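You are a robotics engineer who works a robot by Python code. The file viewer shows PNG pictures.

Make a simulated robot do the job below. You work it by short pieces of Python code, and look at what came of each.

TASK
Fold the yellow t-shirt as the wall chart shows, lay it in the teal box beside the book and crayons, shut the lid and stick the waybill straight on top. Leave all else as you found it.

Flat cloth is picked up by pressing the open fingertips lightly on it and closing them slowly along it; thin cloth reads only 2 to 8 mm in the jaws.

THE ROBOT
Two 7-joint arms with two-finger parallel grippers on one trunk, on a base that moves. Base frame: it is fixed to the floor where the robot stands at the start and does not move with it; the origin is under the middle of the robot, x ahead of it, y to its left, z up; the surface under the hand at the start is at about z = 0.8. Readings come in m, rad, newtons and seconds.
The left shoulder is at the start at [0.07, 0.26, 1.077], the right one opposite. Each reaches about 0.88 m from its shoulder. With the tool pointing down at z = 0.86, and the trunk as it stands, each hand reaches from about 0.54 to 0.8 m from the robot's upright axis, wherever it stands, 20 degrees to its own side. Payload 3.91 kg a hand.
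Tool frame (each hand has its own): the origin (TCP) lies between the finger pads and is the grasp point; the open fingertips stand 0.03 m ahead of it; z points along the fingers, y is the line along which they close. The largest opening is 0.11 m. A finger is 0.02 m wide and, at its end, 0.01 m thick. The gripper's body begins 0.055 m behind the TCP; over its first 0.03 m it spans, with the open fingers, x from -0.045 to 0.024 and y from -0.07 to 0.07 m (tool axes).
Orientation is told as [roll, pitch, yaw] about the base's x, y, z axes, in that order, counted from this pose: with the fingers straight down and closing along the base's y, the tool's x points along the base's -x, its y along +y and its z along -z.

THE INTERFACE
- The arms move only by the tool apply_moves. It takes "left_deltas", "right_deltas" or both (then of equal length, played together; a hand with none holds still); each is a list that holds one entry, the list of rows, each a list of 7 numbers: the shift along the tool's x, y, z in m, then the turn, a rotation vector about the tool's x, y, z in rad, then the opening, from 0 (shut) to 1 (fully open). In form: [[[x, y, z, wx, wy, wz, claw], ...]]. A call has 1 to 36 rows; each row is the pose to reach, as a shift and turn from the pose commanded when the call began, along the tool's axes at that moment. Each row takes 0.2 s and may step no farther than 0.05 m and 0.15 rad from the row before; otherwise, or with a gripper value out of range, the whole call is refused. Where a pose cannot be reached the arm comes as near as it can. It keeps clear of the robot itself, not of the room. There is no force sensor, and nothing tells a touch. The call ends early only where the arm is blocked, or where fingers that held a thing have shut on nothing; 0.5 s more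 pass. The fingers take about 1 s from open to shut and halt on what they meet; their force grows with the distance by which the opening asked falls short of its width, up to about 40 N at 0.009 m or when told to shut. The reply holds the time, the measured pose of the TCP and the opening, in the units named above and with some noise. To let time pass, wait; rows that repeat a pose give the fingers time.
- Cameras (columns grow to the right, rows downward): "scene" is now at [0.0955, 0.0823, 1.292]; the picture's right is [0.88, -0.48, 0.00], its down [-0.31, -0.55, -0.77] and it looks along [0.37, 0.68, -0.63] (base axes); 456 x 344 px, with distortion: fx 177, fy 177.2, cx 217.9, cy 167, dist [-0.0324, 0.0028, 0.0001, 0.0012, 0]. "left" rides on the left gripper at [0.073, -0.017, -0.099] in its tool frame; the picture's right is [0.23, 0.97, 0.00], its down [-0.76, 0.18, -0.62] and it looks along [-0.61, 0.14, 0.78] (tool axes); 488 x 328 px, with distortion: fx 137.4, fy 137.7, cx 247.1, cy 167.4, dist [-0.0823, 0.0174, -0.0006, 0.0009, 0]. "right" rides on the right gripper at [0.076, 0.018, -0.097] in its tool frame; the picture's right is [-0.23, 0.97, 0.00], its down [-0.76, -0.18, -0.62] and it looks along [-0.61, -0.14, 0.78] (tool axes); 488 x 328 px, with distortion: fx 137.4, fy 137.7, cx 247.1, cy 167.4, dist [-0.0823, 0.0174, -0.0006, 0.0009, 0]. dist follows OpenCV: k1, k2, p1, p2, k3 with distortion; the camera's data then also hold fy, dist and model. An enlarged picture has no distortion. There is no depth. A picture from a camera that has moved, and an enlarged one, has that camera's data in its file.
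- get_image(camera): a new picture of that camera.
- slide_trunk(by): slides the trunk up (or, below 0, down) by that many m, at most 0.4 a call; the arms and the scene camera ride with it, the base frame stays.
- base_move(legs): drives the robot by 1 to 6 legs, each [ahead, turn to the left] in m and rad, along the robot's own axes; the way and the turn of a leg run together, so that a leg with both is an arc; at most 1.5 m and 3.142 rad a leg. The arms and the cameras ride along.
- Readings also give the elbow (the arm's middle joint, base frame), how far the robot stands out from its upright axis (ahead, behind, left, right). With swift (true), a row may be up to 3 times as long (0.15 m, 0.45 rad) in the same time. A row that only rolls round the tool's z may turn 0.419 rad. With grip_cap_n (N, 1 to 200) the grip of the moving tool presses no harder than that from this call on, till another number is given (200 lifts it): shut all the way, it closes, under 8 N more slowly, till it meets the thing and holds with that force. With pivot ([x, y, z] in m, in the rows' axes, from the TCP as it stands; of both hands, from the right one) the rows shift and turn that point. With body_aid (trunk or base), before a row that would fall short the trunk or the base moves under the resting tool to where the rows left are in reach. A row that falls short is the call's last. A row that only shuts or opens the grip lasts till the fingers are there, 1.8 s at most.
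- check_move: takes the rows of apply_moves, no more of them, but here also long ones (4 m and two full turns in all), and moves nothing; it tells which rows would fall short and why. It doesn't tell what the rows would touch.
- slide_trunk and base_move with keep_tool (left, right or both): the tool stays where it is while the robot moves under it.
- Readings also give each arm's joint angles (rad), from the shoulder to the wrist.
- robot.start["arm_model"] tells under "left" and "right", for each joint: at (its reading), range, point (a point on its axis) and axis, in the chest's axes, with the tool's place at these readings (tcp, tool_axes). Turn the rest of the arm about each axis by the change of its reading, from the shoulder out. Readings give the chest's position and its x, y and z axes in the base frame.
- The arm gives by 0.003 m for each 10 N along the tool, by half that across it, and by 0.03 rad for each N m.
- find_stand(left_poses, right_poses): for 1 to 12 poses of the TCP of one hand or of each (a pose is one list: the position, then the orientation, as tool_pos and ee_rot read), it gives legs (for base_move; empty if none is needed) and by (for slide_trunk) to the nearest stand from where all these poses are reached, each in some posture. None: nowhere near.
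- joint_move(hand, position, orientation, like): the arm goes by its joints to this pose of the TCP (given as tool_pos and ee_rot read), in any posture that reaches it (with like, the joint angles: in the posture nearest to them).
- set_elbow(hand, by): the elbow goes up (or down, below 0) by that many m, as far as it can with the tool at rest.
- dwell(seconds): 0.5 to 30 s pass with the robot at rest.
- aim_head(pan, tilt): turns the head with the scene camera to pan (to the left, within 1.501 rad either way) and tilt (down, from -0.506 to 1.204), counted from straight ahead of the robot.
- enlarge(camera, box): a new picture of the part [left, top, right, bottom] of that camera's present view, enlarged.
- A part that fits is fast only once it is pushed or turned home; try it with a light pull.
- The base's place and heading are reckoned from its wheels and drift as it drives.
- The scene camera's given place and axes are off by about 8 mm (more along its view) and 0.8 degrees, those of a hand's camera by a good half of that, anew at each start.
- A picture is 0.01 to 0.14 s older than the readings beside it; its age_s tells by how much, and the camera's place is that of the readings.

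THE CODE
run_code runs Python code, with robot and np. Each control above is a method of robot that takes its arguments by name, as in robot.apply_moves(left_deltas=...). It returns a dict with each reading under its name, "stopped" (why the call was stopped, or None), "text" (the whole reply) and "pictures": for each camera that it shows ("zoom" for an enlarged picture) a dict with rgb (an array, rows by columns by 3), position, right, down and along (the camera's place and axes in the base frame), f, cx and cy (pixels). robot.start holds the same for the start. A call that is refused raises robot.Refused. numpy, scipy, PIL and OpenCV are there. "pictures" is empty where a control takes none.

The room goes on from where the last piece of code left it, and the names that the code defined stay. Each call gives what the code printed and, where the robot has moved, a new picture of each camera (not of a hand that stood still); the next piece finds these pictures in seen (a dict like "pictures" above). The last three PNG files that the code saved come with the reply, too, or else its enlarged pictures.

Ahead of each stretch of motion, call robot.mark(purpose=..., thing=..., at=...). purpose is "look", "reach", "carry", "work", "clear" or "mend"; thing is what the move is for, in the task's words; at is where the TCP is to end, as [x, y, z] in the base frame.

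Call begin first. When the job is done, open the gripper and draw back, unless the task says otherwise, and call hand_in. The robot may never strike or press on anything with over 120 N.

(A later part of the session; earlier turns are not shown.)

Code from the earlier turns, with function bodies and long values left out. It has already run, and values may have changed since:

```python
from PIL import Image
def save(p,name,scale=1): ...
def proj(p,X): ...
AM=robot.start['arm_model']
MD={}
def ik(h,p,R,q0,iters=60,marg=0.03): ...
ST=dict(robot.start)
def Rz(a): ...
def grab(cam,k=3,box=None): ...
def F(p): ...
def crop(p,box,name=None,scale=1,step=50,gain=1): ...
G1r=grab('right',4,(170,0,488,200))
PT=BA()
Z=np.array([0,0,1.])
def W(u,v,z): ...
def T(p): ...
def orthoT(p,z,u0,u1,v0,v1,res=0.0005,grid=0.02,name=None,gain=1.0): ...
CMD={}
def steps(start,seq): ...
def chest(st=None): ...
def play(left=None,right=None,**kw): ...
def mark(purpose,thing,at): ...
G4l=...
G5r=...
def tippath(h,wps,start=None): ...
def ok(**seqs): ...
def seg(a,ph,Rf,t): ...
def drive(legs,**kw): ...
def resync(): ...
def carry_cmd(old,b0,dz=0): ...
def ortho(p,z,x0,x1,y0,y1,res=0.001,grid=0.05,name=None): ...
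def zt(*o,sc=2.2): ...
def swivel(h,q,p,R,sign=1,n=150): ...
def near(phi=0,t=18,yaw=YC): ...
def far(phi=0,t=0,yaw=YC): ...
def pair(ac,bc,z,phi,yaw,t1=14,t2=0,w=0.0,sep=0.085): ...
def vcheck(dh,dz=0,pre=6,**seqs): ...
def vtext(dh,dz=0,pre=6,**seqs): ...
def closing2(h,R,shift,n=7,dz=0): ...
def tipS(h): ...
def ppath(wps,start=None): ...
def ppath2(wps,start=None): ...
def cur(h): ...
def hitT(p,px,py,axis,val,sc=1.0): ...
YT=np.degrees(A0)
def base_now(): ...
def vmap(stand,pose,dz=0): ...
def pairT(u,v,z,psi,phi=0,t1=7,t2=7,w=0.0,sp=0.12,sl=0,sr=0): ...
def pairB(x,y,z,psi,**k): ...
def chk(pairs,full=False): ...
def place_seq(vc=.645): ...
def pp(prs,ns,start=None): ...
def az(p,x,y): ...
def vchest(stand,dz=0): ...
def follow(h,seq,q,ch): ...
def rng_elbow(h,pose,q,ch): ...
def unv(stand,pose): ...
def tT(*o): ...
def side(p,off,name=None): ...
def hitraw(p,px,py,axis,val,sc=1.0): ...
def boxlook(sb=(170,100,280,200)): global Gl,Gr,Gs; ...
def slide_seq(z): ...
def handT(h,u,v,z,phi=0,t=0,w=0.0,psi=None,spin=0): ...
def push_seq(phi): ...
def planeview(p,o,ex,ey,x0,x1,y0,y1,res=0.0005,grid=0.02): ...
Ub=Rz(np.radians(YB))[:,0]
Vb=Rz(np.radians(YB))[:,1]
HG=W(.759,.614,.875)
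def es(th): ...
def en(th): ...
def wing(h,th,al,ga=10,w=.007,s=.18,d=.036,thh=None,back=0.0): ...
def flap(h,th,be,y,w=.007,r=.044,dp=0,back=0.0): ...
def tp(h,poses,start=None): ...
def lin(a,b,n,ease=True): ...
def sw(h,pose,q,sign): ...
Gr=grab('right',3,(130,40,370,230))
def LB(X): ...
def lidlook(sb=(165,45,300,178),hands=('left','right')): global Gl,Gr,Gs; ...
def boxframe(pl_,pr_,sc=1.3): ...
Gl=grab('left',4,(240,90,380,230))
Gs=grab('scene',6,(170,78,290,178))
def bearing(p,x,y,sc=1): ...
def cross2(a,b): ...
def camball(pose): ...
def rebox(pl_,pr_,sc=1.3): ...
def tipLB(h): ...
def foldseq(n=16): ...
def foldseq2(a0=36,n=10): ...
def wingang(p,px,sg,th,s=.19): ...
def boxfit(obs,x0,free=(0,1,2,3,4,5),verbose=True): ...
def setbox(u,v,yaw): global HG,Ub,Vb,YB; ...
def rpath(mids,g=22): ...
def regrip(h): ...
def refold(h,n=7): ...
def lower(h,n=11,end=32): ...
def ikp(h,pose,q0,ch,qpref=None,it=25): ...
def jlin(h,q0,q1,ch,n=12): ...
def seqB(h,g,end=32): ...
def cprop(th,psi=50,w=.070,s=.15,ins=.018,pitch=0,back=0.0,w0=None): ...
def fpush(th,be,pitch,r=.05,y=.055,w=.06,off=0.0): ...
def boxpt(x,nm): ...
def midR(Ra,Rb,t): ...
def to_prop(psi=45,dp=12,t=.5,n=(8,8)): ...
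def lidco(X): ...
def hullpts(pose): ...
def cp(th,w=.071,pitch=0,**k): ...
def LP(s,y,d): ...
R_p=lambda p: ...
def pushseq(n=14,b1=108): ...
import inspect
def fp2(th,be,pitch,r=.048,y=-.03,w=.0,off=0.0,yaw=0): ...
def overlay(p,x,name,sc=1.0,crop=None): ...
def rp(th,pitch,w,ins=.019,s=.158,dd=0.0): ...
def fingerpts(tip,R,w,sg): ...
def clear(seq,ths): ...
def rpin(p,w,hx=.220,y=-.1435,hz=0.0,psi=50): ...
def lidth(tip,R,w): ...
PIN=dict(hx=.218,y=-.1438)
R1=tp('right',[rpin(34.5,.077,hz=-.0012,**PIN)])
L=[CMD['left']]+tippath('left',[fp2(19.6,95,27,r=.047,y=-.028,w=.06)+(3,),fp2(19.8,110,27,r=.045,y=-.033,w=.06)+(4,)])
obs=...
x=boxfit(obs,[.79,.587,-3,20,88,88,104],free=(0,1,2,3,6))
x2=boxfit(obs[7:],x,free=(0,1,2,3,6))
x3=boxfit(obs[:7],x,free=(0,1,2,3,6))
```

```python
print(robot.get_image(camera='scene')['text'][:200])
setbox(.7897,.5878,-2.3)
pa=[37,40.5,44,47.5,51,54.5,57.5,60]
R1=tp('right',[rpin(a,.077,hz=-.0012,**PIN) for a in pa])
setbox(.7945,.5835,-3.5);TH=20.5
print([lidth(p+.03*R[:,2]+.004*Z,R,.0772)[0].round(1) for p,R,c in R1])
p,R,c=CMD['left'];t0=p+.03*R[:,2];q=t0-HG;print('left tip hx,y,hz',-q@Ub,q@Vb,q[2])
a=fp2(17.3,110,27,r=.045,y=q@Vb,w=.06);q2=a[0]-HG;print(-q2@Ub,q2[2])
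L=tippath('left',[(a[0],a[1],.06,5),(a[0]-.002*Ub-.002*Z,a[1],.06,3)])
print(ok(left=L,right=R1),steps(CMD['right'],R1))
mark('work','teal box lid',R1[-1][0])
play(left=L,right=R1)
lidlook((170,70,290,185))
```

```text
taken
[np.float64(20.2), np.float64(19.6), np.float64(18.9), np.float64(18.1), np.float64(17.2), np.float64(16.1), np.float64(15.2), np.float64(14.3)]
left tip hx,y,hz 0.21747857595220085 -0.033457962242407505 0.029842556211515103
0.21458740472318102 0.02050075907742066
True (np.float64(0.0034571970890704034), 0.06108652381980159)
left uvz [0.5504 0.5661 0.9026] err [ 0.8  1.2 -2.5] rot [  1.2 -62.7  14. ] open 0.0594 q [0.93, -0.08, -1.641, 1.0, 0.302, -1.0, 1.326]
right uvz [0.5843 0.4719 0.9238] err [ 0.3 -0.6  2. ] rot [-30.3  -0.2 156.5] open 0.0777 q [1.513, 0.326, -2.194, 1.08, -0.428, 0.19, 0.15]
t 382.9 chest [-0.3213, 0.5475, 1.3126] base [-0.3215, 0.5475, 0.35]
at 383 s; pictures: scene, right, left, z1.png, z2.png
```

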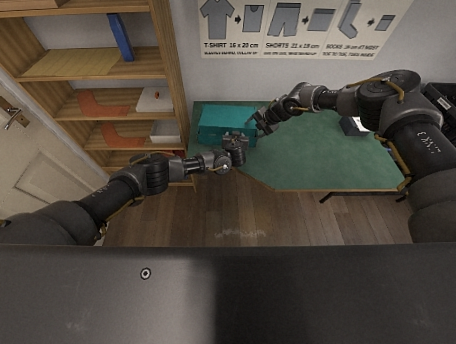

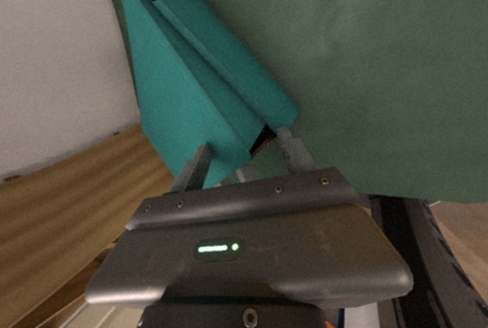

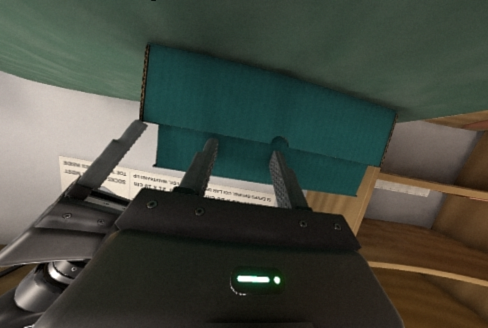

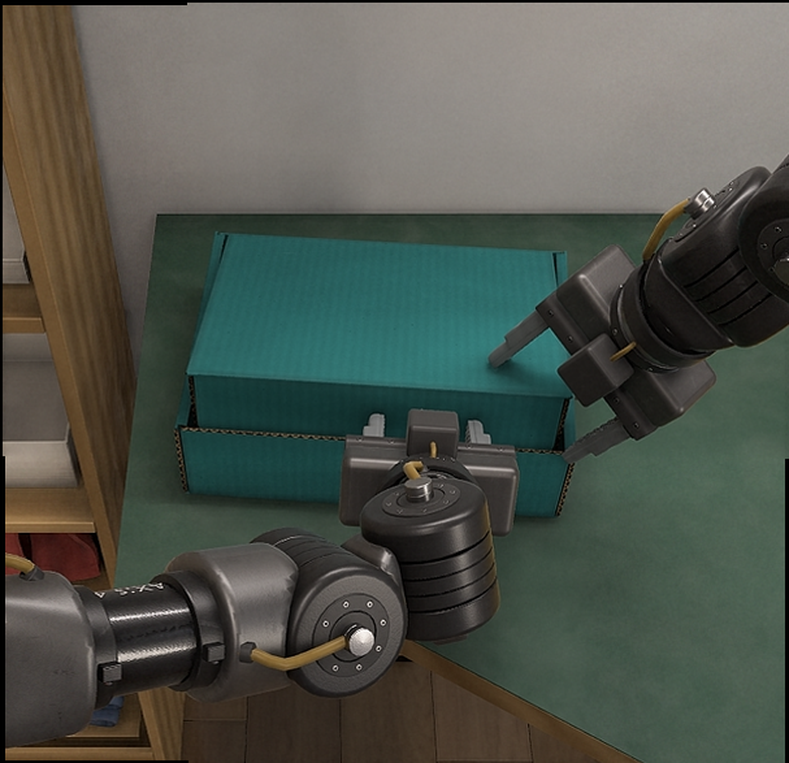

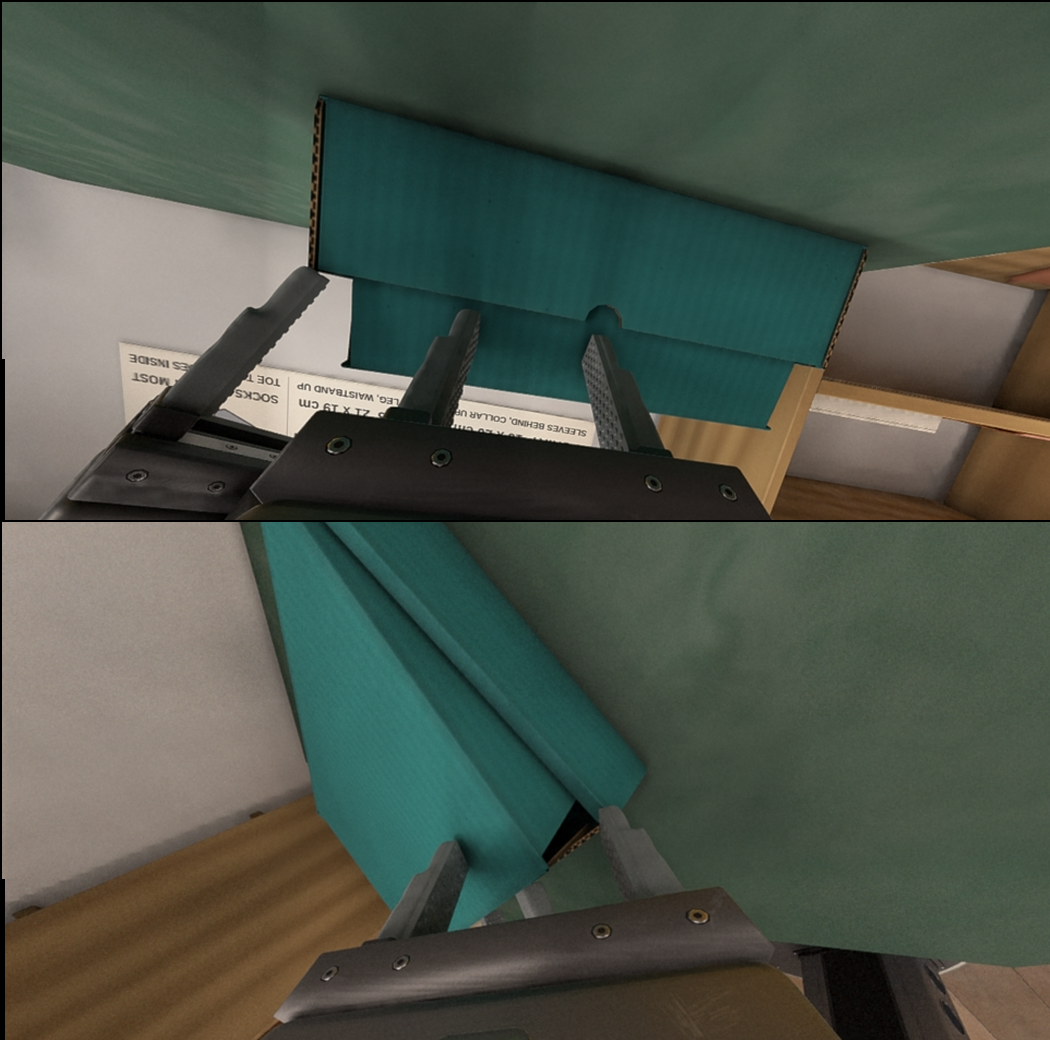

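```python
obs=[(Gs,'lidL',186,374,1.3),(Gs,'lidR',573,396,1.3),(Gs,'frontL',175,427,1.3),(Gs,'hingeL',226,234,1.3),(Gs,'hingeR',554,252,1.3),
(Gl,'frontR',310,268,1),(Gl,'frontL',826,367,1),(Gl,'notchL',604,306,1),(Gl,'lidR',342,366,1),(Gl,'lidL',771,430,1),(Gr,'lidR',547,349,1)]
x=boxfit(obs,[.80,.585,-3,13,88,88,96],free=(0,1,2,3))
x2=boxfit(obs[5:],x,free=(0,1,2,3))
x3=boxfit(obs[:5],x,free=(0,1,2,3))
XB=x2.copy();setbox(*XB[:3]);TH=XB[3]
p,R,c=CMD['right'];print(lidth(np.array(ST['right_tool_pos'])+.03*R[:,2],R,.0777))
try:
    print({k:T(np.array(v)).round(3) for k,v in PT.items()})
except Exception as e: print(e,type(PT))
# the start picture, laid flat at rim height
S=robot.start['pictures']['scene'];print(S.keys())
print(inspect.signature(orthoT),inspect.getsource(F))
Image.fromarray(S['rgb']).resize((1140,860),Image.LANCZOS).save('z1.png')
```

```text
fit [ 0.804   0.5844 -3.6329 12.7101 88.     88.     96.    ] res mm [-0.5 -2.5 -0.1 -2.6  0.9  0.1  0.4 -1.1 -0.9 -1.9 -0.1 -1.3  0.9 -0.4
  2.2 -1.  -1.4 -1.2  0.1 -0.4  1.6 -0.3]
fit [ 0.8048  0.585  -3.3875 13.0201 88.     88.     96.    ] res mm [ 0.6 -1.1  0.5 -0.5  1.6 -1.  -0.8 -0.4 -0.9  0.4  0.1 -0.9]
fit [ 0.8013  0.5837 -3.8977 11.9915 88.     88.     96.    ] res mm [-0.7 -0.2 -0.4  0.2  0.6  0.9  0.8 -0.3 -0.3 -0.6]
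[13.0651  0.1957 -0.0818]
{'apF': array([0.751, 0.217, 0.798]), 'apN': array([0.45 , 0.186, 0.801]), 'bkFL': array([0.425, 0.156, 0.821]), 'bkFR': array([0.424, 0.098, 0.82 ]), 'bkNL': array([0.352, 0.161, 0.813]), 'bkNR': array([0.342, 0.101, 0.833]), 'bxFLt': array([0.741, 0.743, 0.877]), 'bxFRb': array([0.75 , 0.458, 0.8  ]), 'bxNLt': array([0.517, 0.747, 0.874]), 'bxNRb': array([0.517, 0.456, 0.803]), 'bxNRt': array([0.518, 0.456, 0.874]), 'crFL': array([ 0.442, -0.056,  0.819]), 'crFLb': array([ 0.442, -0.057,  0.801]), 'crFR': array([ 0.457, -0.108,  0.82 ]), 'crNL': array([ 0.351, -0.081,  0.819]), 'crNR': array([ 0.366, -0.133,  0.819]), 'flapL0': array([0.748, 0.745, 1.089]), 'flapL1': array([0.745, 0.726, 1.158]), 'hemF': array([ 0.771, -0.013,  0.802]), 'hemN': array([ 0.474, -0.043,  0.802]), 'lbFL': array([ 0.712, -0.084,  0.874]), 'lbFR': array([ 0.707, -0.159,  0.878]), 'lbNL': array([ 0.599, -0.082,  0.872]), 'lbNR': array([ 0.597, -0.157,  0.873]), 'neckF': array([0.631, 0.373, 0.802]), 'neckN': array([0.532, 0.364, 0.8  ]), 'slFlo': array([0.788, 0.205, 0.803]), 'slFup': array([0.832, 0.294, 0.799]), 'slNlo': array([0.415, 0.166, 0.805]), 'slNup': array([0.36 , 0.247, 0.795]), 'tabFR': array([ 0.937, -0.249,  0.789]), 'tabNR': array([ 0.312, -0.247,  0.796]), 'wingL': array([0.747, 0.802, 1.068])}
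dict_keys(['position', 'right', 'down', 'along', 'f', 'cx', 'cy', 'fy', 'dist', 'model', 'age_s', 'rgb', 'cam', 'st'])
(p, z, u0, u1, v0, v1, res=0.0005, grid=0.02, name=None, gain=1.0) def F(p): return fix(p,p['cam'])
at 383 s; pictures: z1.png
```

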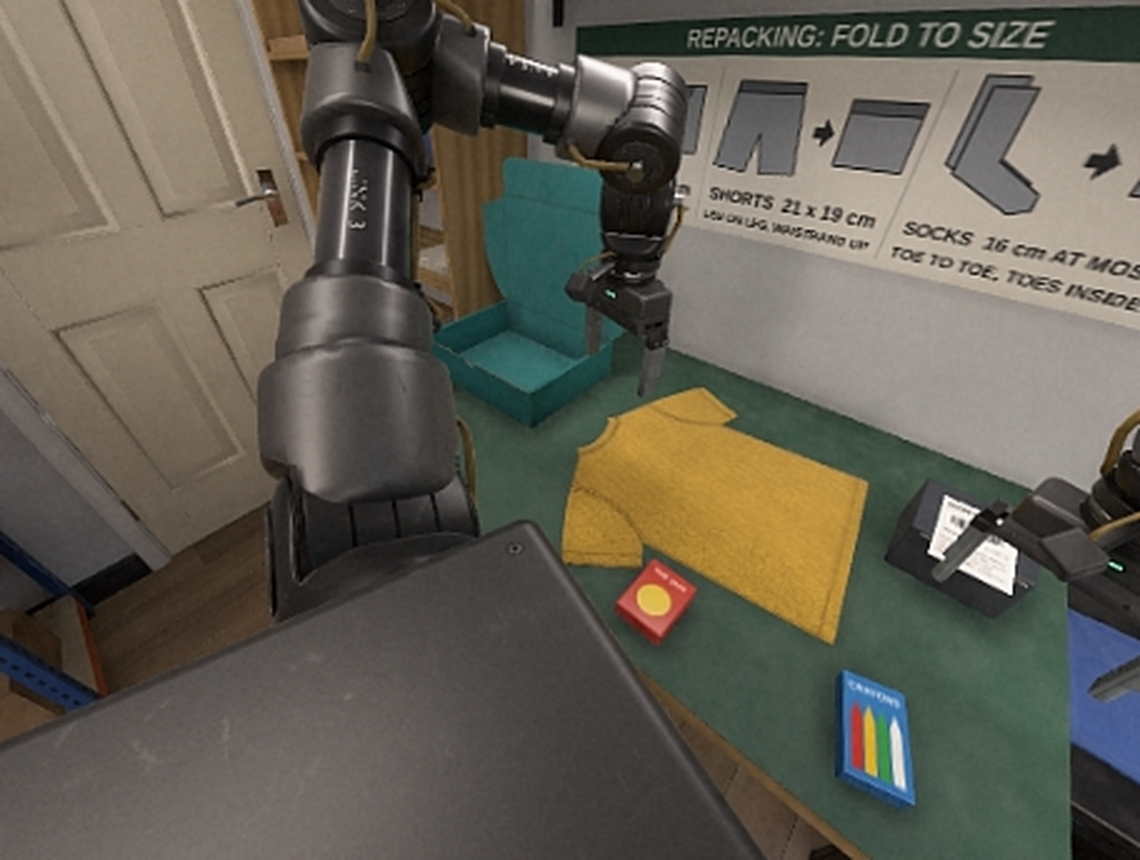

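```python
def lpress(th,s,y,pitch,w=.06,up=0.0,yaw=0):
    z=-es(pitch);x=es(pitch-90)
    tip=HG+s*es(th)+y*Vb-(.0085*np.cos(np.radians(pitch-th))+up)*en(th)
    return (tip,Rz(np.radians(yaw))@np.c_[x,np.cross(z,x),z],w)
p,R,c=CMD['left'];t0=p+.03*R[:,2]
def at(hx,y,hz,pitch,w=.06): a=lpress(0,0,0,pitch,w);return (HG-hx*Ub+y*Vb+hz*Z,a[1],w)
L=tippath('left',[at(.238,-.022,.036,30)+(2,),at(.228,.0,.071,38)+(3,),lpress(13,.188,.015,46,up=.006)+(3,),lpress(7,.186,.015,48)+(3,),lpress(0,.185,.015,50,up=.003)+(4,)])
p,R,c=CMD['right'];t1=p+.03*R[:,2]
Rr=[CMD['right']]*7+tippath('right',[(t1+np.array([0,0,.02])-.015*Vb,R,.077,2),(t1+np.array([0,0,.06])-.09*Vb-.04*Ub,R,.06,6)])
print(ok(left=L,right=Rr),steps(CMD['left'],L),steps(CMD['right'],Rr))
for p,R,c in L: q=p+.03*R[:,2]-HG;print(np.round([-q@Ub,q@Vb,q[2]],3),end=' ')
fo=follow('left',L,np.array(ST['left_joint angles']),chest())
for f in fo[::4]+fo[-1:]: print(f[0],f[1].round(2),f[2].round(2),f[3].round(2))
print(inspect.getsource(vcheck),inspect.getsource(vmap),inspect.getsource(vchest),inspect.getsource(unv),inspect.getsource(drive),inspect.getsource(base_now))
```

```text
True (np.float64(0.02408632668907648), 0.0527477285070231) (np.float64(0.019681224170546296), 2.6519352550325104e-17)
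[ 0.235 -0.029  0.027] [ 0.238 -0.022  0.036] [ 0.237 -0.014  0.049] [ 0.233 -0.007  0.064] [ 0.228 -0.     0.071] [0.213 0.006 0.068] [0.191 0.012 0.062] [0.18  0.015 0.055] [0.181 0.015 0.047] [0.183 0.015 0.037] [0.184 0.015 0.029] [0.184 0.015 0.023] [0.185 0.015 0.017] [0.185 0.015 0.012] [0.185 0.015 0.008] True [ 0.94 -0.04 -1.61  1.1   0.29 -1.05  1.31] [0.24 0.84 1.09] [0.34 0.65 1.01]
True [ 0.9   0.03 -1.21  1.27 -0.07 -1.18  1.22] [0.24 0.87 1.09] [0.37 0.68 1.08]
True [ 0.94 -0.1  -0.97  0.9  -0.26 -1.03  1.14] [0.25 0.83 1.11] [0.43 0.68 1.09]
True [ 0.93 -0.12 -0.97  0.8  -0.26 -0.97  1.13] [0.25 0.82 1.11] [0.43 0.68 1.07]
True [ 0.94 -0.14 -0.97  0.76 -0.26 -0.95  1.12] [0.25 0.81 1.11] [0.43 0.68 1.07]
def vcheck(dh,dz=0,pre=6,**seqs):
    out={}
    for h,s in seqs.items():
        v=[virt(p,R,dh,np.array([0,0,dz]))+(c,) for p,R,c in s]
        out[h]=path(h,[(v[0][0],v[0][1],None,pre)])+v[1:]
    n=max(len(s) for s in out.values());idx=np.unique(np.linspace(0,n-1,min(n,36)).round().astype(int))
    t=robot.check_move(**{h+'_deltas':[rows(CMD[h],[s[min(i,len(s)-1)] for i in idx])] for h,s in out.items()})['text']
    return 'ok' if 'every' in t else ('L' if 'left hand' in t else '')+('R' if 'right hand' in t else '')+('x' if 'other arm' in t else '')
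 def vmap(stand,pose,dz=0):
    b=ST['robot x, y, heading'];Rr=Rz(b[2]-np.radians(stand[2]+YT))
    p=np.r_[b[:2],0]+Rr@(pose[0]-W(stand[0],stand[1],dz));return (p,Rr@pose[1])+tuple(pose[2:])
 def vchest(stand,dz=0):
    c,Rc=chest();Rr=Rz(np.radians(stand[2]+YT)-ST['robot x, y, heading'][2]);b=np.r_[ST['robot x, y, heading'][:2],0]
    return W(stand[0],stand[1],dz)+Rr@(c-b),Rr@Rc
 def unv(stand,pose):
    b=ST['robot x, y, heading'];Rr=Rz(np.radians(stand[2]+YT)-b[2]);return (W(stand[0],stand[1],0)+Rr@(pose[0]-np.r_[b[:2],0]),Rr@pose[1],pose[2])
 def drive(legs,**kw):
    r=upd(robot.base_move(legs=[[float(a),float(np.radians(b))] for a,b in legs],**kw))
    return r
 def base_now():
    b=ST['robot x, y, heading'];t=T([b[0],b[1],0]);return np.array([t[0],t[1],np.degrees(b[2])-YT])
at 383 s; pictures: scene
```

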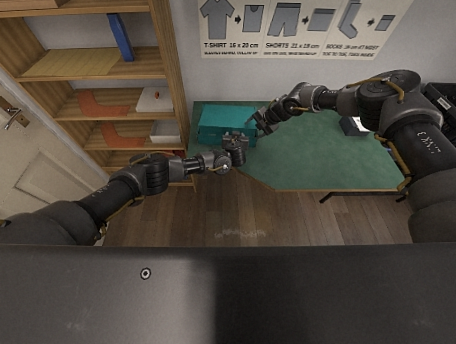

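```python
L=tippath('left',[at(.238,-.022,.036,30)+(2,),at(.228,.0,.071,38)+(3,),lpress(13,.188,.015,46,up=.006)+(3,),lpress(7,.186,.015,48)+(3,),lpress(0,.185,.015,50,up=.006)+(5,)])
mark('work','teal box lid',L[-1][0])
play(left=L,right=Rr)
lidlook((170,70,290,185))
```

```text
left uvz [0.6032 0.613  0.9061] err [ 1.4  1.  -1.3] rot [  0.5 -39.8  14.9] open 0.0594 q [0.942, -0.145, -0.965, 0.742, -0.258, -0.946, 1.117]
right uvz [0.54   0.3855 0.9823] err [1.2 0.5 0.5] rot [-30.1   0.  156.5] open 0.0605 q [1.649, 0.618, -2.152, 1.421, -0.52, 0.117, 0.079]
t 386.5 chest [-0.3213, 0.5478, 1.3144] base [-0.3215, 0.5475, 0.35]
at 387 s; pictures: scene, right, left, z1.png, z2.png
```

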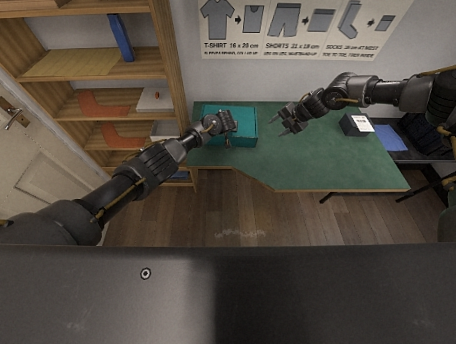

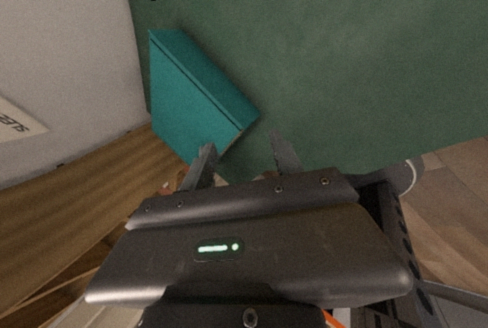

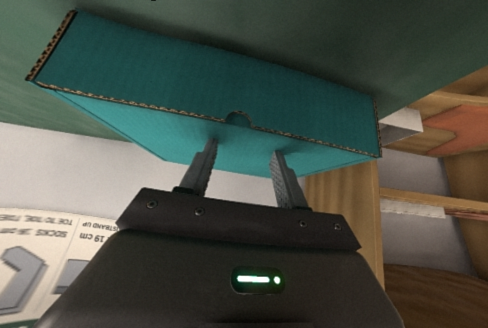

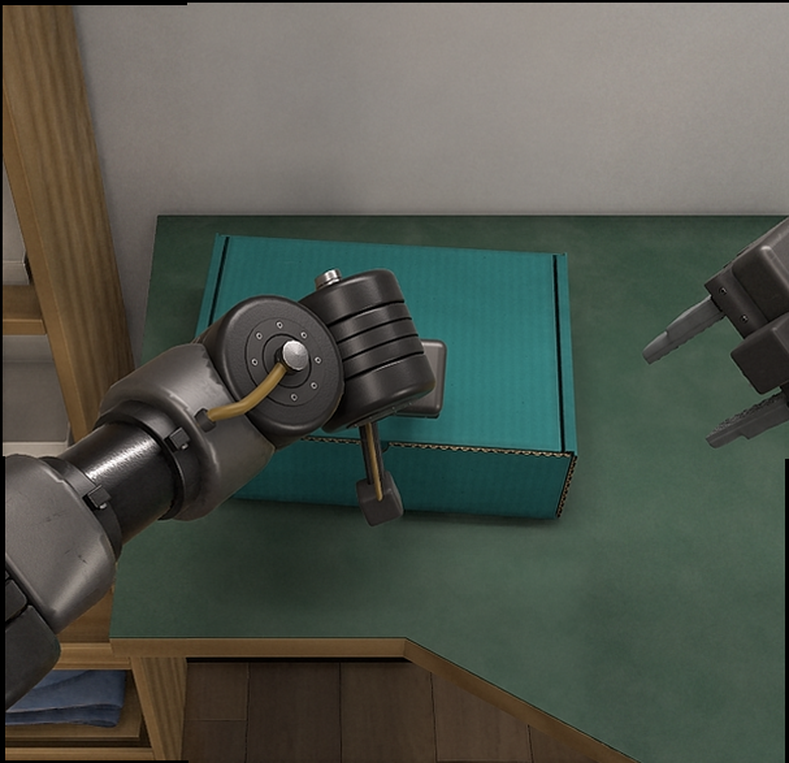

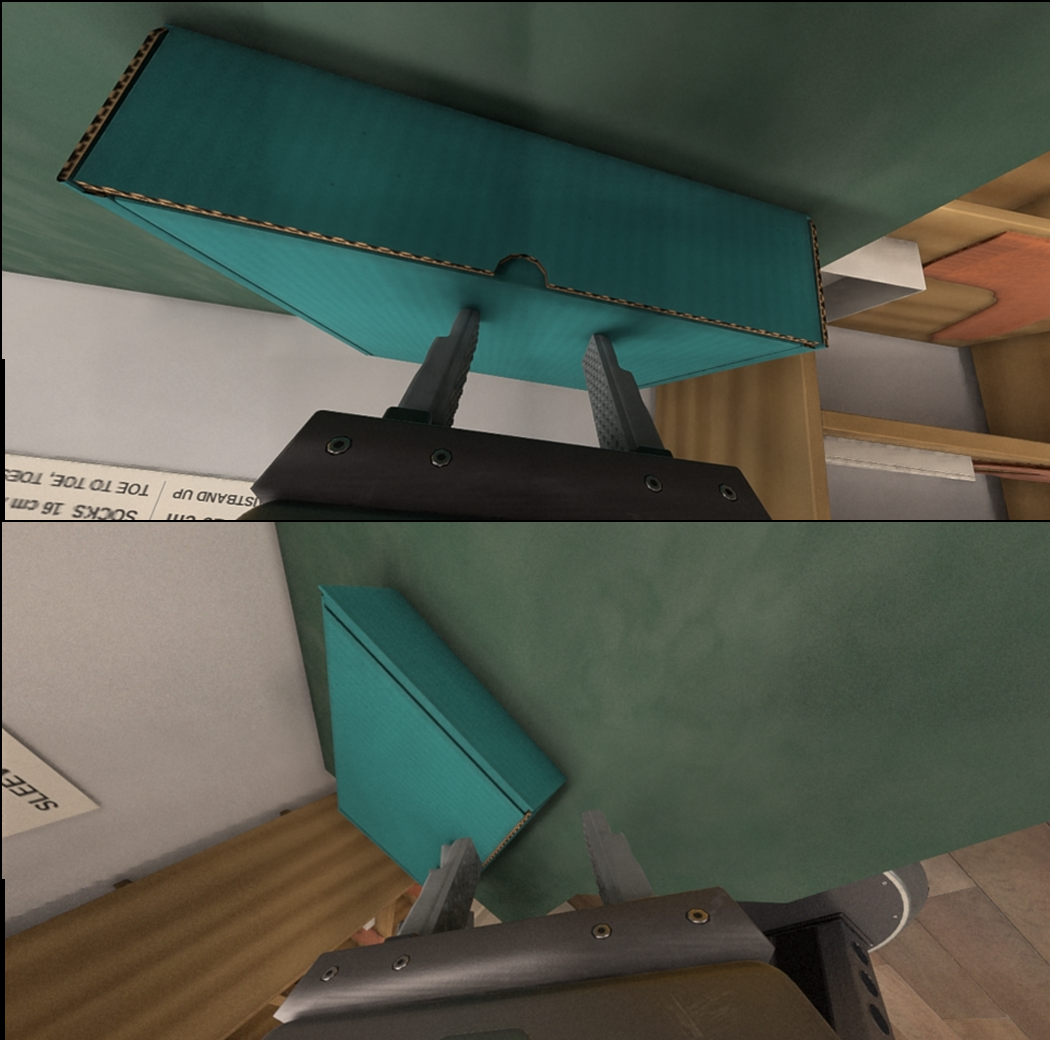

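```python
L=tp('left',[lpress(0,.185,.015,50,up=u_) for u_ in(.004,.002)])
mark('work','teal box lid',L[-1][0])
play(left=L)
Gl=grab('left',4,(0,50,488,200));Image.fromarray(Gl['rgb'][:,:1750]).save('z2.png')
```

```text
left uvz [0.6032 0.613  0.902 ] err [ 1.4  1.  -1.4] rot [  0.4 -39.8  15. ] open 0.0594 q [0.941, -0.148, -0.97, 0.726, -0.251, -0.932, 1.115]
t 387.2 chest [-0.3214, 0.5473, 1.3144] base [-0.3215, 0.5475, 0.35]
at 387 s; pictures: scene, left, z2.png
```

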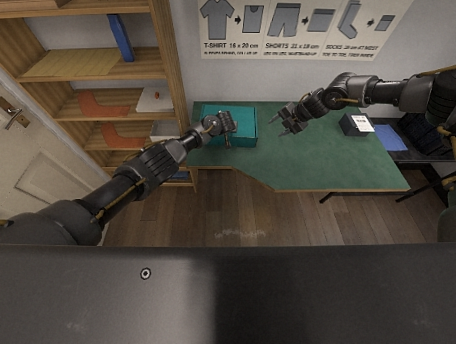

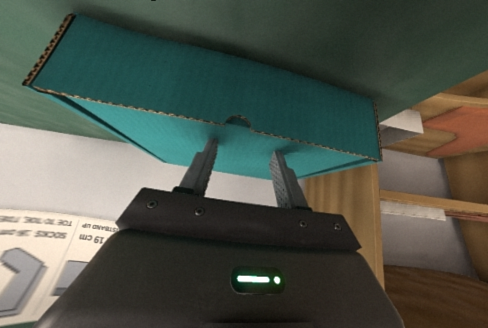

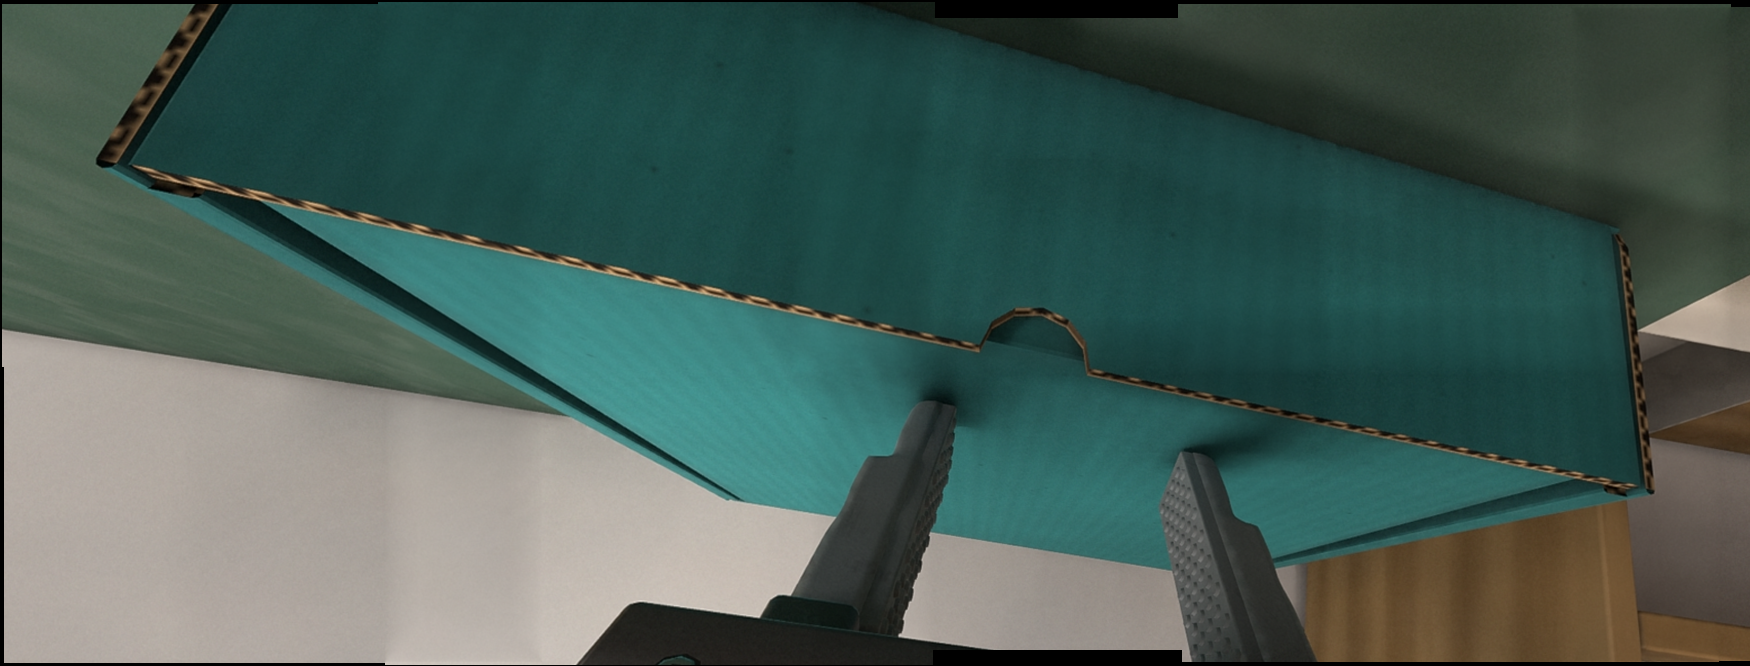

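```python
a=lpress(0,.185,.015,50,up=-.0015)
old=(.8048,.585,-3.39);L=tp('left',[lpress(0,.185,.015,50,up=0),a])
ps=[]
for k in lin(old,(.757,.601,0.0),7):
    setbox(*k);ps.append(lpress(0,.185,.015,50,up=-.0015))
L+=tp('left',ps)
print(ok(left=L))
mark('work','teal box',L[-1][0])
play(left=L)
lidlook((170,70,290,185))
```

```text
True
left uvz [0.5553 0.6166 0.9012] err [2.6 0.6 1.3] rot [  0.1 -40.5  18.7] open 0.0594 q [0.838, -0.047, -1.033, 1.054, -0.232, -1.141, 1.229]
t 389.4 chest [-0.3214, 0.5474, 1.3135] base [-0.3215, 0.5475, 0.35]
at 389 s; pictures: scene, left, z1.png, z2.png
```

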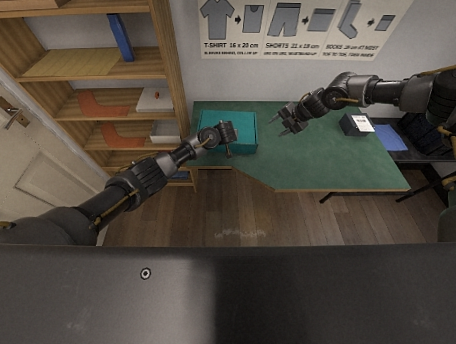

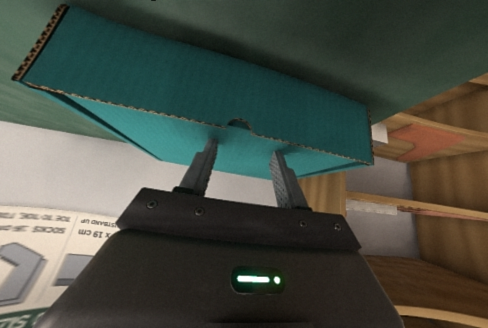

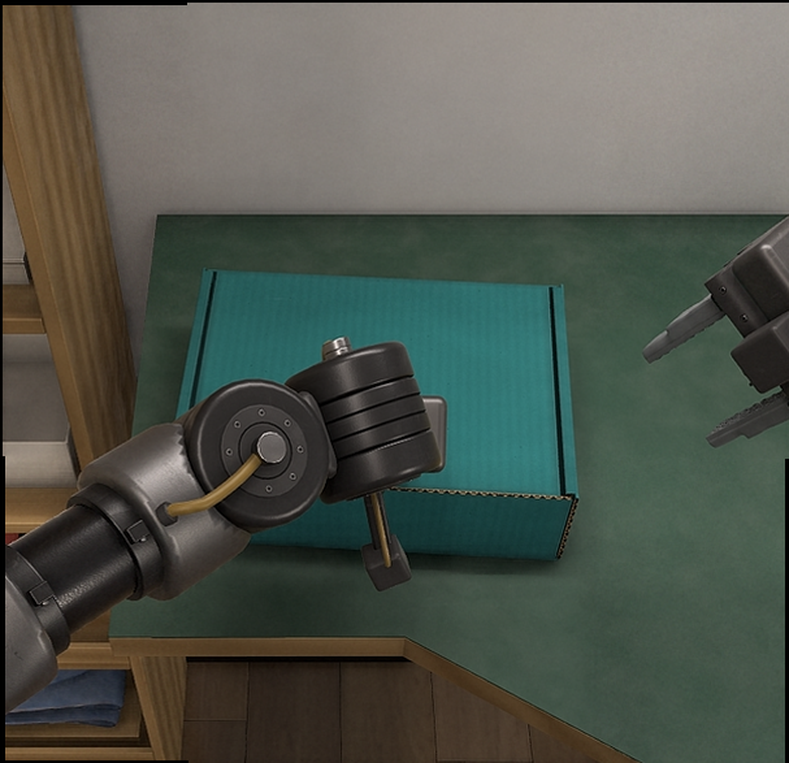

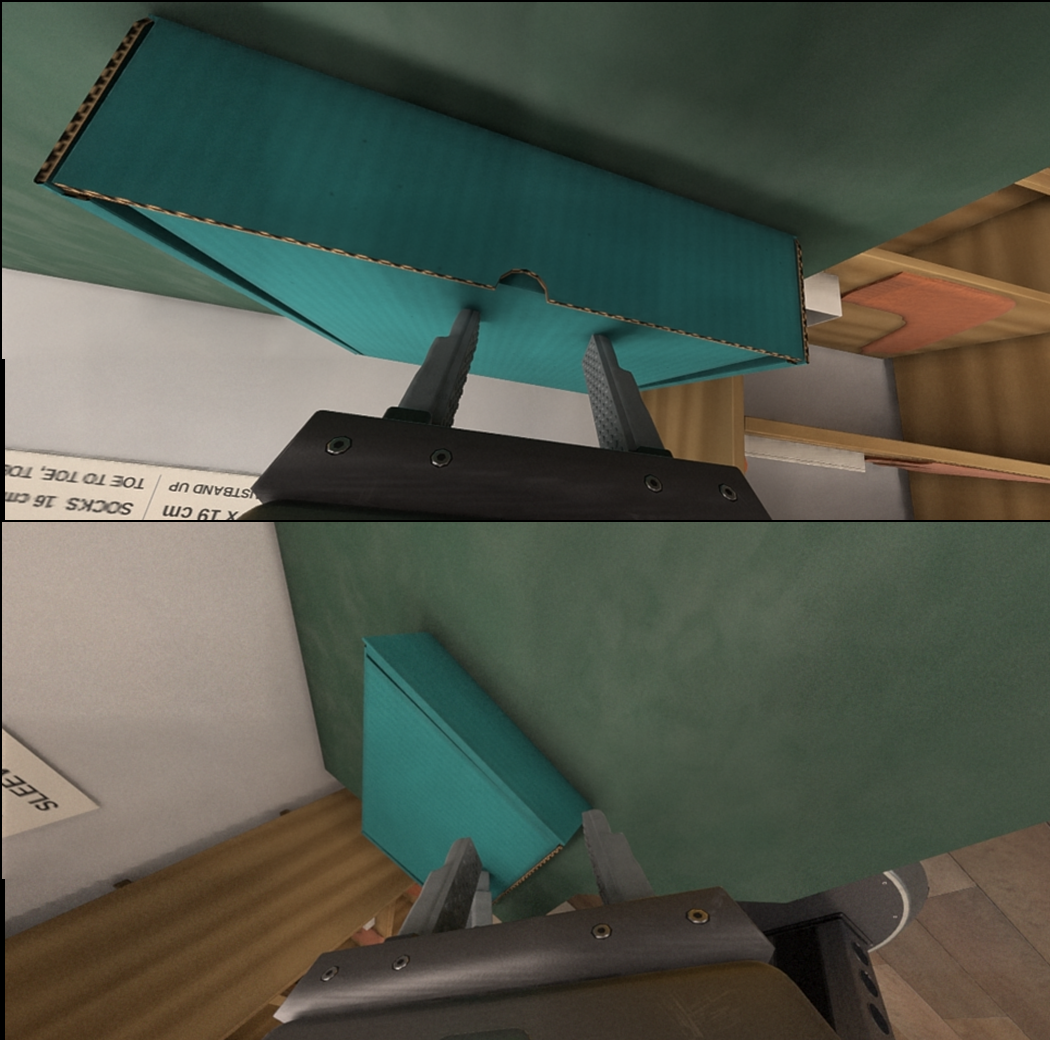

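```python
Gd=grab('scene',6,(325,100,395,150));save(Gd,'z1.png',1.6)
for n in['G1s','G1r','G5s','G5r','G1l','G2l','G3l','G4l','G5l']:
    p=globals()[n];q=F(p);X=W(.655,-.12,.874);a=proj(q,X[None])[0]
    print(n,p['rgb'].shape,a.round(0),T(np.array(q['position'])).round(2),np.round((X-q['position'])@np.array(q['along']),2),round(q['f']))
```

```text
G1s (932, 1015, 3) [820. 542.] [0.12 0.03 1.59] 0.74 708
G1r (881, 1405, 3) [461. 576.] [ 0.45 -0.09  1.34] 0.49 550
G5s (1087, 1334, 3) [941. 639.] [0.23 0.06 1.56] 0.76 708
G5r (761, 1587, 3) [641. 598.] [0.39 0.01 0.99] 0.29 412
G1l (995, 1587, 3) [485. 590.] [0.28 0.11 0.99] 0.36 412
G2l (483, 618, 3) [-37. 557.] [0.29 0.12 0.92] 0.26 275
G3l (762, 1412, 3) [-3027.  -434.] [0.57 0.5  1.02] 0.07 412
G4l (724, 1015, 3) [327. 653.] [ 0.3  -0.14  0.97] 0.33 412
G5l (761, 1587, 3) [114. 507.] [0.31 0.23 0.98] 0.26 412
at 389 s; pictures: z1.png
```

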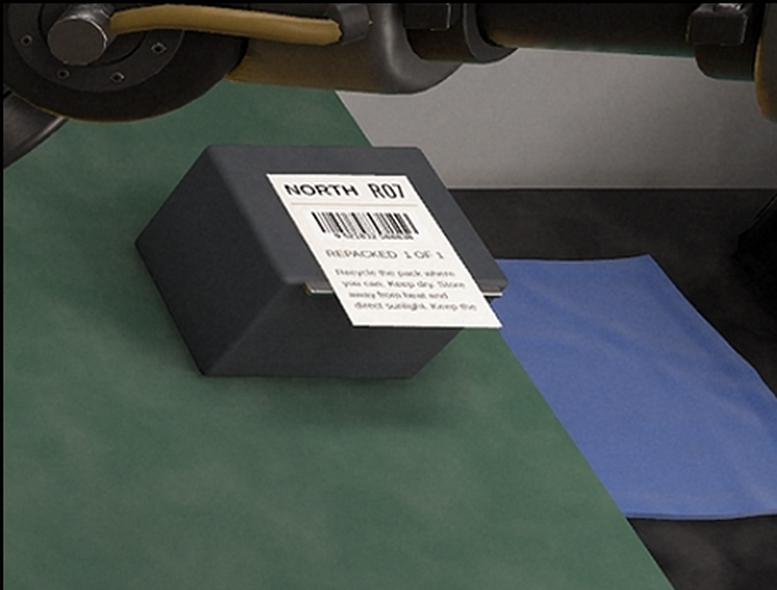

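```python
crop(G5r,(500,480,800,720),'z1.png',3,50);crop(G4l,(180,540,480,724),'z2.png',3,50);crop(G1r,(340,460,600,700),'z3.png',3,50)
```

```text
at 389 s; pictures: z1.png, z2.png, z3.png
```

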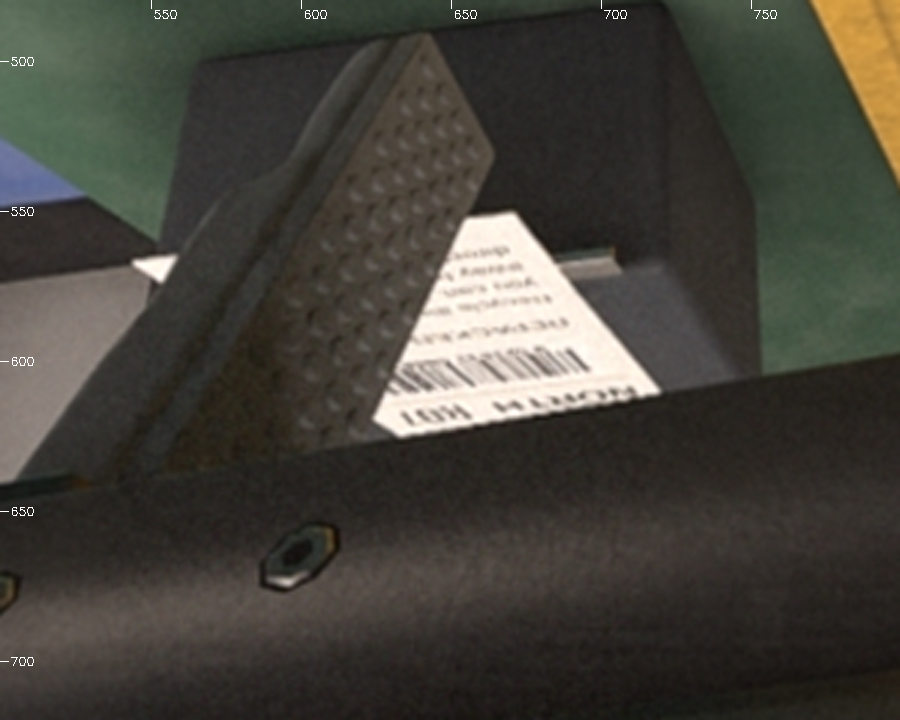

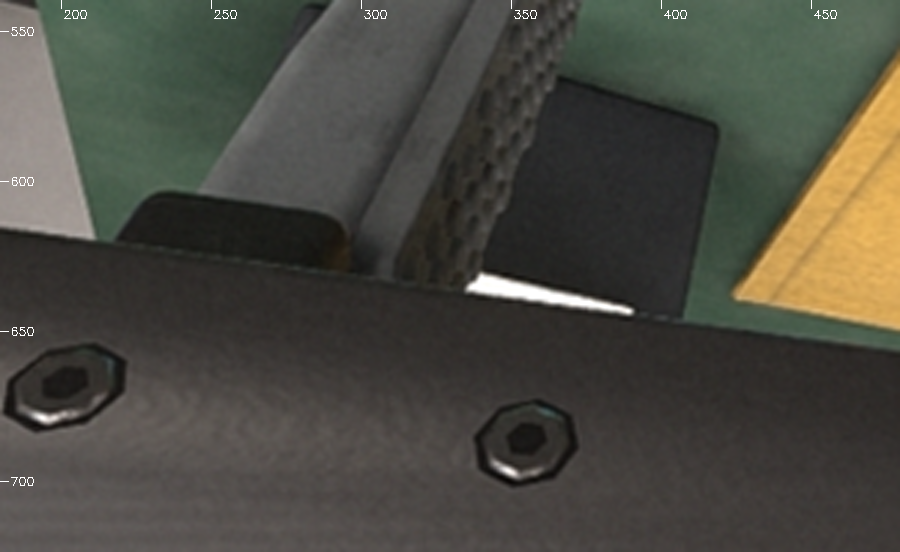

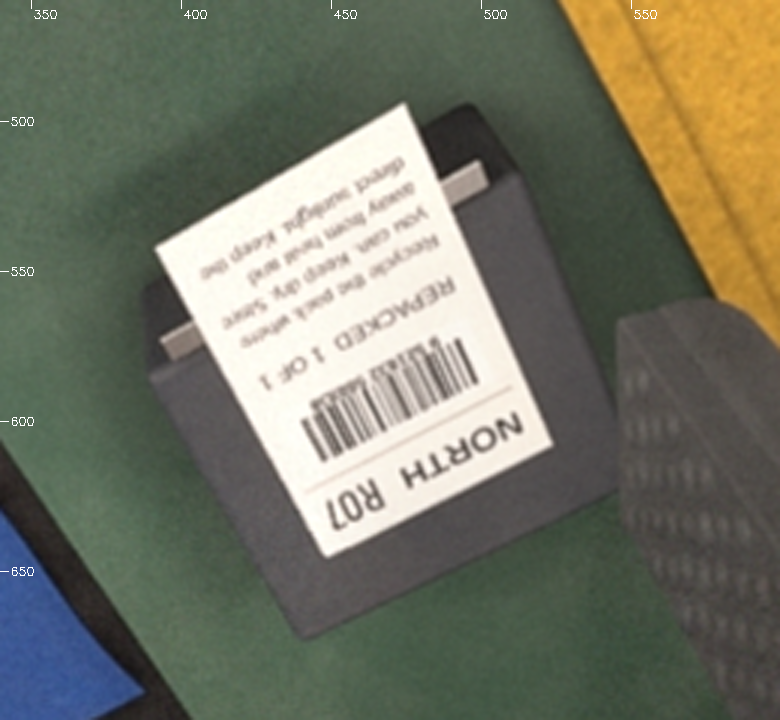

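```python
print('NL',tT((G1r,474.7,493.7,1),(G5r,671.3,550.3,1)));print('NR',tT((G1r,391.3,542,1),(G5r,543.7,566.7,1)));print('bar',tT((G1r,499.7,513,1),(G5r,703.7,565,1)))
for nm,px,py in(('FL',523.7,607.7),('FR',448.3,645.3),('barR',393,573),('dFL',512,517)): print(nm,hitT(G1r,px,py,2,.874,1))
for nm,px,py in(('FL',267,175),('FR',412,177),('NL',354,325),('NR',502,327),('bar',311,293)): print(nm,hitT(Gd,px,py,2,.874,1.6))
def lab(u,v,z,pitch,w,yaw=0,cam=-1):
    "right hand pointing along the table's u, closing up and down; cam=-1: camera on the right"
    Ry=Rz(np.radians(YT+yaw));a=np.radians(pitch);zz=Ry@np.array([np.cos(a),0,-np.sin(a)]);xx=cam*Ry[:,1]
    return (W(u,v,z),np.c_[xx,np.cross(zz,xx),zz],w)
qR=np.array(ST['right_joint angles']);print(qR,[m['range'] for m in AM['right']['joints']] if 'joints' in AM['right'] else AM['right'].keys())
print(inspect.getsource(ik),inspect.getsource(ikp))
```

```text
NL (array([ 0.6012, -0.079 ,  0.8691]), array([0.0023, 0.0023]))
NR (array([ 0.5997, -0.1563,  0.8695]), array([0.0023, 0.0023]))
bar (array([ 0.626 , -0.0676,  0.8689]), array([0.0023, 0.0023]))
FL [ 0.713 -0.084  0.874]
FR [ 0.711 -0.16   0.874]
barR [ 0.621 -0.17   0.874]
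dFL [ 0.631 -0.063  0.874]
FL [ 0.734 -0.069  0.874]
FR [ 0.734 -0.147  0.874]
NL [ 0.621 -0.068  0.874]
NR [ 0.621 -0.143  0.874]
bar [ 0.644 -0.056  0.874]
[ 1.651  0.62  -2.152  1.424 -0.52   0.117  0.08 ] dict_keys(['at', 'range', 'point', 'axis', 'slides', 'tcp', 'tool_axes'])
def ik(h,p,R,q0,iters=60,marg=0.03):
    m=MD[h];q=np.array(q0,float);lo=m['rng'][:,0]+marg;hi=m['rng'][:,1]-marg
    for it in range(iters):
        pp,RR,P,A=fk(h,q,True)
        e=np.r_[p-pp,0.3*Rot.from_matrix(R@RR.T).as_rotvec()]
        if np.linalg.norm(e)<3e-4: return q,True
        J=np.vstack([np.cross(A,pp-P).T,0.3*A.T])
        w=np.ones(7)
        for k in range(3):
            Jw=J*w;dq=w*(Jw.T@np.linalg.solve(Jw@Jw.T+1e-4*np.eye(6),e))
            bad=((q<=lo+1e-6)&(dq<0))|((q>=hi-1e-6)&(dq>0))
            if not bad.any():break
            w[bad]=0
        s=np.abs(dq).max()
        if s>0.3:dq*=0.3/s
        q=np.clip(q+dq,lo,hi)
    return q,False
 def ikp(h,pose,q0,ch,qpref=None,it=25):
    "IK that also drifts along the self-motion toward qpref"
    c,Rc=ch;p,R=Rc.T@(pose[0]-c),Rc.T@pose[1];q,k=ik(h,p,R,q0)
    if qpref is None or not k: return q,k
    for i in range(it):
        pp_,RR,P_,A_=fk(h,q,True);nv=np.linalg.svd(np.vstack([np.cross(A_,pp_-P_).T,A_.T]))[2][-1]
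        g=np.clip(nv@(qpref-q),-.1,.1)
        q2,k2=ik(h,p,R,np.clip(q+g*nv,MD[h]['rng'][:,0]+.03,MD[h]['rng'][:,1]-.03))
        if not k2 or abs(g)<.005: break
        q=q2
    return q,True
at 389 s; pictures: none, as the robot has not moved
```

```python
print(MD['right']['rng'].round(2).tolist())
def arcend(b,legs):
    u,v,h=b
    for d,t in legs:
        a0=np.radians(h);a1=np.radians(h+t)
        if abs(t)<1e-6: u+=d*np.cos(a0);v+=d*np.sin(a0)
        else: r_=d/(a1-a0);u+=r_*(np.sin(a1)-np.sin(a0));v-=r_*(np.cos(a1)-np.cos(a0))
        h+=t
    return np.array([u,v,h])
b0=base_now();print(b0)
for legs in([(0,-66),(.37,32)],[(0,-72),(.39,48)],[(0,-53),(.37,0)]):
    st=arcend(b0,legs);print('stand',st.round(3))
    for pitch in(8,15):
        pre=vmap(st,lab(.54,-.11,.93,pitch+5,.03));g=vmap(st,lab(.63,-.11,.872,pitch,.03));up=vmap(st,lab(.60,-.11,.95,pitch+5,.03))
        s=tippath('right',[pre+(12,)]);s+=tippath('right',[g+(6,),up+(6,)],start=s[-1])
        fo=follow('right',s,qR,chest())
        print(pitch,ok(right=s),np.round(steps(CMD['right'],s),3),[(f[0],f[1].round(2).tolist()) for f in(fo[11],fo[17])])
for pitch in(20,30):
    s=tippath('right',[lab(.56,.58,.97,pitch,.03,-3)+(12,),lab(.61,.59,.89,pitch,.03,-3)+(6,)])
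    fo=follow('right',s,qR,chest())
    print('place',pitch,ok(right=s),[(f[0],f[1].round(2).tolist()) for f in(fo[11],fo[17])])
```

```text
[[-1.15, 2.97], [-0.2, 2.57], [-2.57, 2.57], [0.03, 2.51], [-1.47, 1.47], [-2.01, 2.01], [-3.0, 3.0]]
[-0.1301  0.6214  1.4535]
stand [  0.112   0.348 -32.546]
8 True [0.031 0.071] [(True, [1.02, 0.73, -2.03, 1.72, 0.75, -0.38, -0.47]), (True, [0.9, 0.43, -1.96, 1.16, 0.76, -0.18, -0.29])]
15 True [0.031 0.061] [(True, [1.11, 0.75, -2.05, 1.79, 0.58, -0.48, -0.38]), (True, [0.99, 0.47, -1.99, 1.28, 0.61, -0.29, -0.25])]
stand [  0.13    0.347 -22.546]
8 True [0.031 0.076] [(True, [0.92, 0.94, -2.08, 1.88, 0.97, -0.39, -0.59]), (True, [0.85, 0.67, -2.0, 1.38, 0.95, -0.28, -0.36])]
15 True [0.031 0.067] [(True, [1.02, 0.97, -2.1, 1.95, 0.8, -0.5, -0.52]), (True, [0.94, 0.71, -2.04, 1.49, 0.8, -0.38, -0.33])]
stand [  0.1     0.332 -51.546]
right hand would fall short: row 8, 9, 10, 11, 12, 13, 14, 15, 16, 17, 18, 19, 20, 21, 22, 23, 24 (row 8: the arm would meet the other arm; short by 0.005 m and 0.017 rad; the last pose is in reach with the trunk moved by -0.2 m; with body_aid the robot looks for a place from which the rows are in reach)
8 False [0.031 0.069] [(True, [1.08, 0.3, -1.98, 1.42, 0.48, -0.26, -0.34]), (True, [0.89, -0.08, -1.9, 0.62, 0.53, 0.13, -0.22])]
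right hand would fall short: row 8, 9, 10, 11, 12, 13, 14, 15, 16, 17, 18, 19, 20, 21, 22, 23, 24 (row 8: the arm would meet the other arm; short by 0.009 m and 0.017 rad; the last pose is in reach with the trunk moved by -0.15 m; with body_aid the robot looks for a place from which the rows are in reach)
15 False [0.031 0.059] [(True, [1.16, 0.3, -2.0, 1.48, 0.33, -0.35, -0.25]), (True, [0.98, -0.02, -1.96, 0.8, 0.4, -0.02, -0.19])]
right hand would fall short: row 8, 9, 10, 11, 12, 13, 14, 15, 16, 17, 18 (row 8: the arm would meet the other arm; short by 0.013 m and 0.07 rad; the last pose is in reach with the trunk moved by -0.2 m; with body_aid the robot looks for a place from which the rows are in reach)
place 20 False [(True, [1.31, 0.19, -2.0, 1.54, -0.17, -1.39, 0.61]), (True, [1.21, 0.02, -2.16, 1.08, -0.05, -1.13, 0.66])]
right hand would fall short: row 8, 9, 10, 11, 12, 13, 14, 15, 16, 17, 18 (row 8: the arm would meet the other arm; short by 0.012 m and 0.052 rad; the last pose is in reach with the trunk moved by -0.2 m; with body_aid the robot looks for a place from which the rows are in reach)
place 30 False [(True, [1.33, 0.16, -1.79, 1.49, -0.85, -1.23, 1.06]), (True, [1.3, 0.01, -2.1, 1.09, -0.45, -0.97, 0.94])]
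at 389 s; pictures: scene
```

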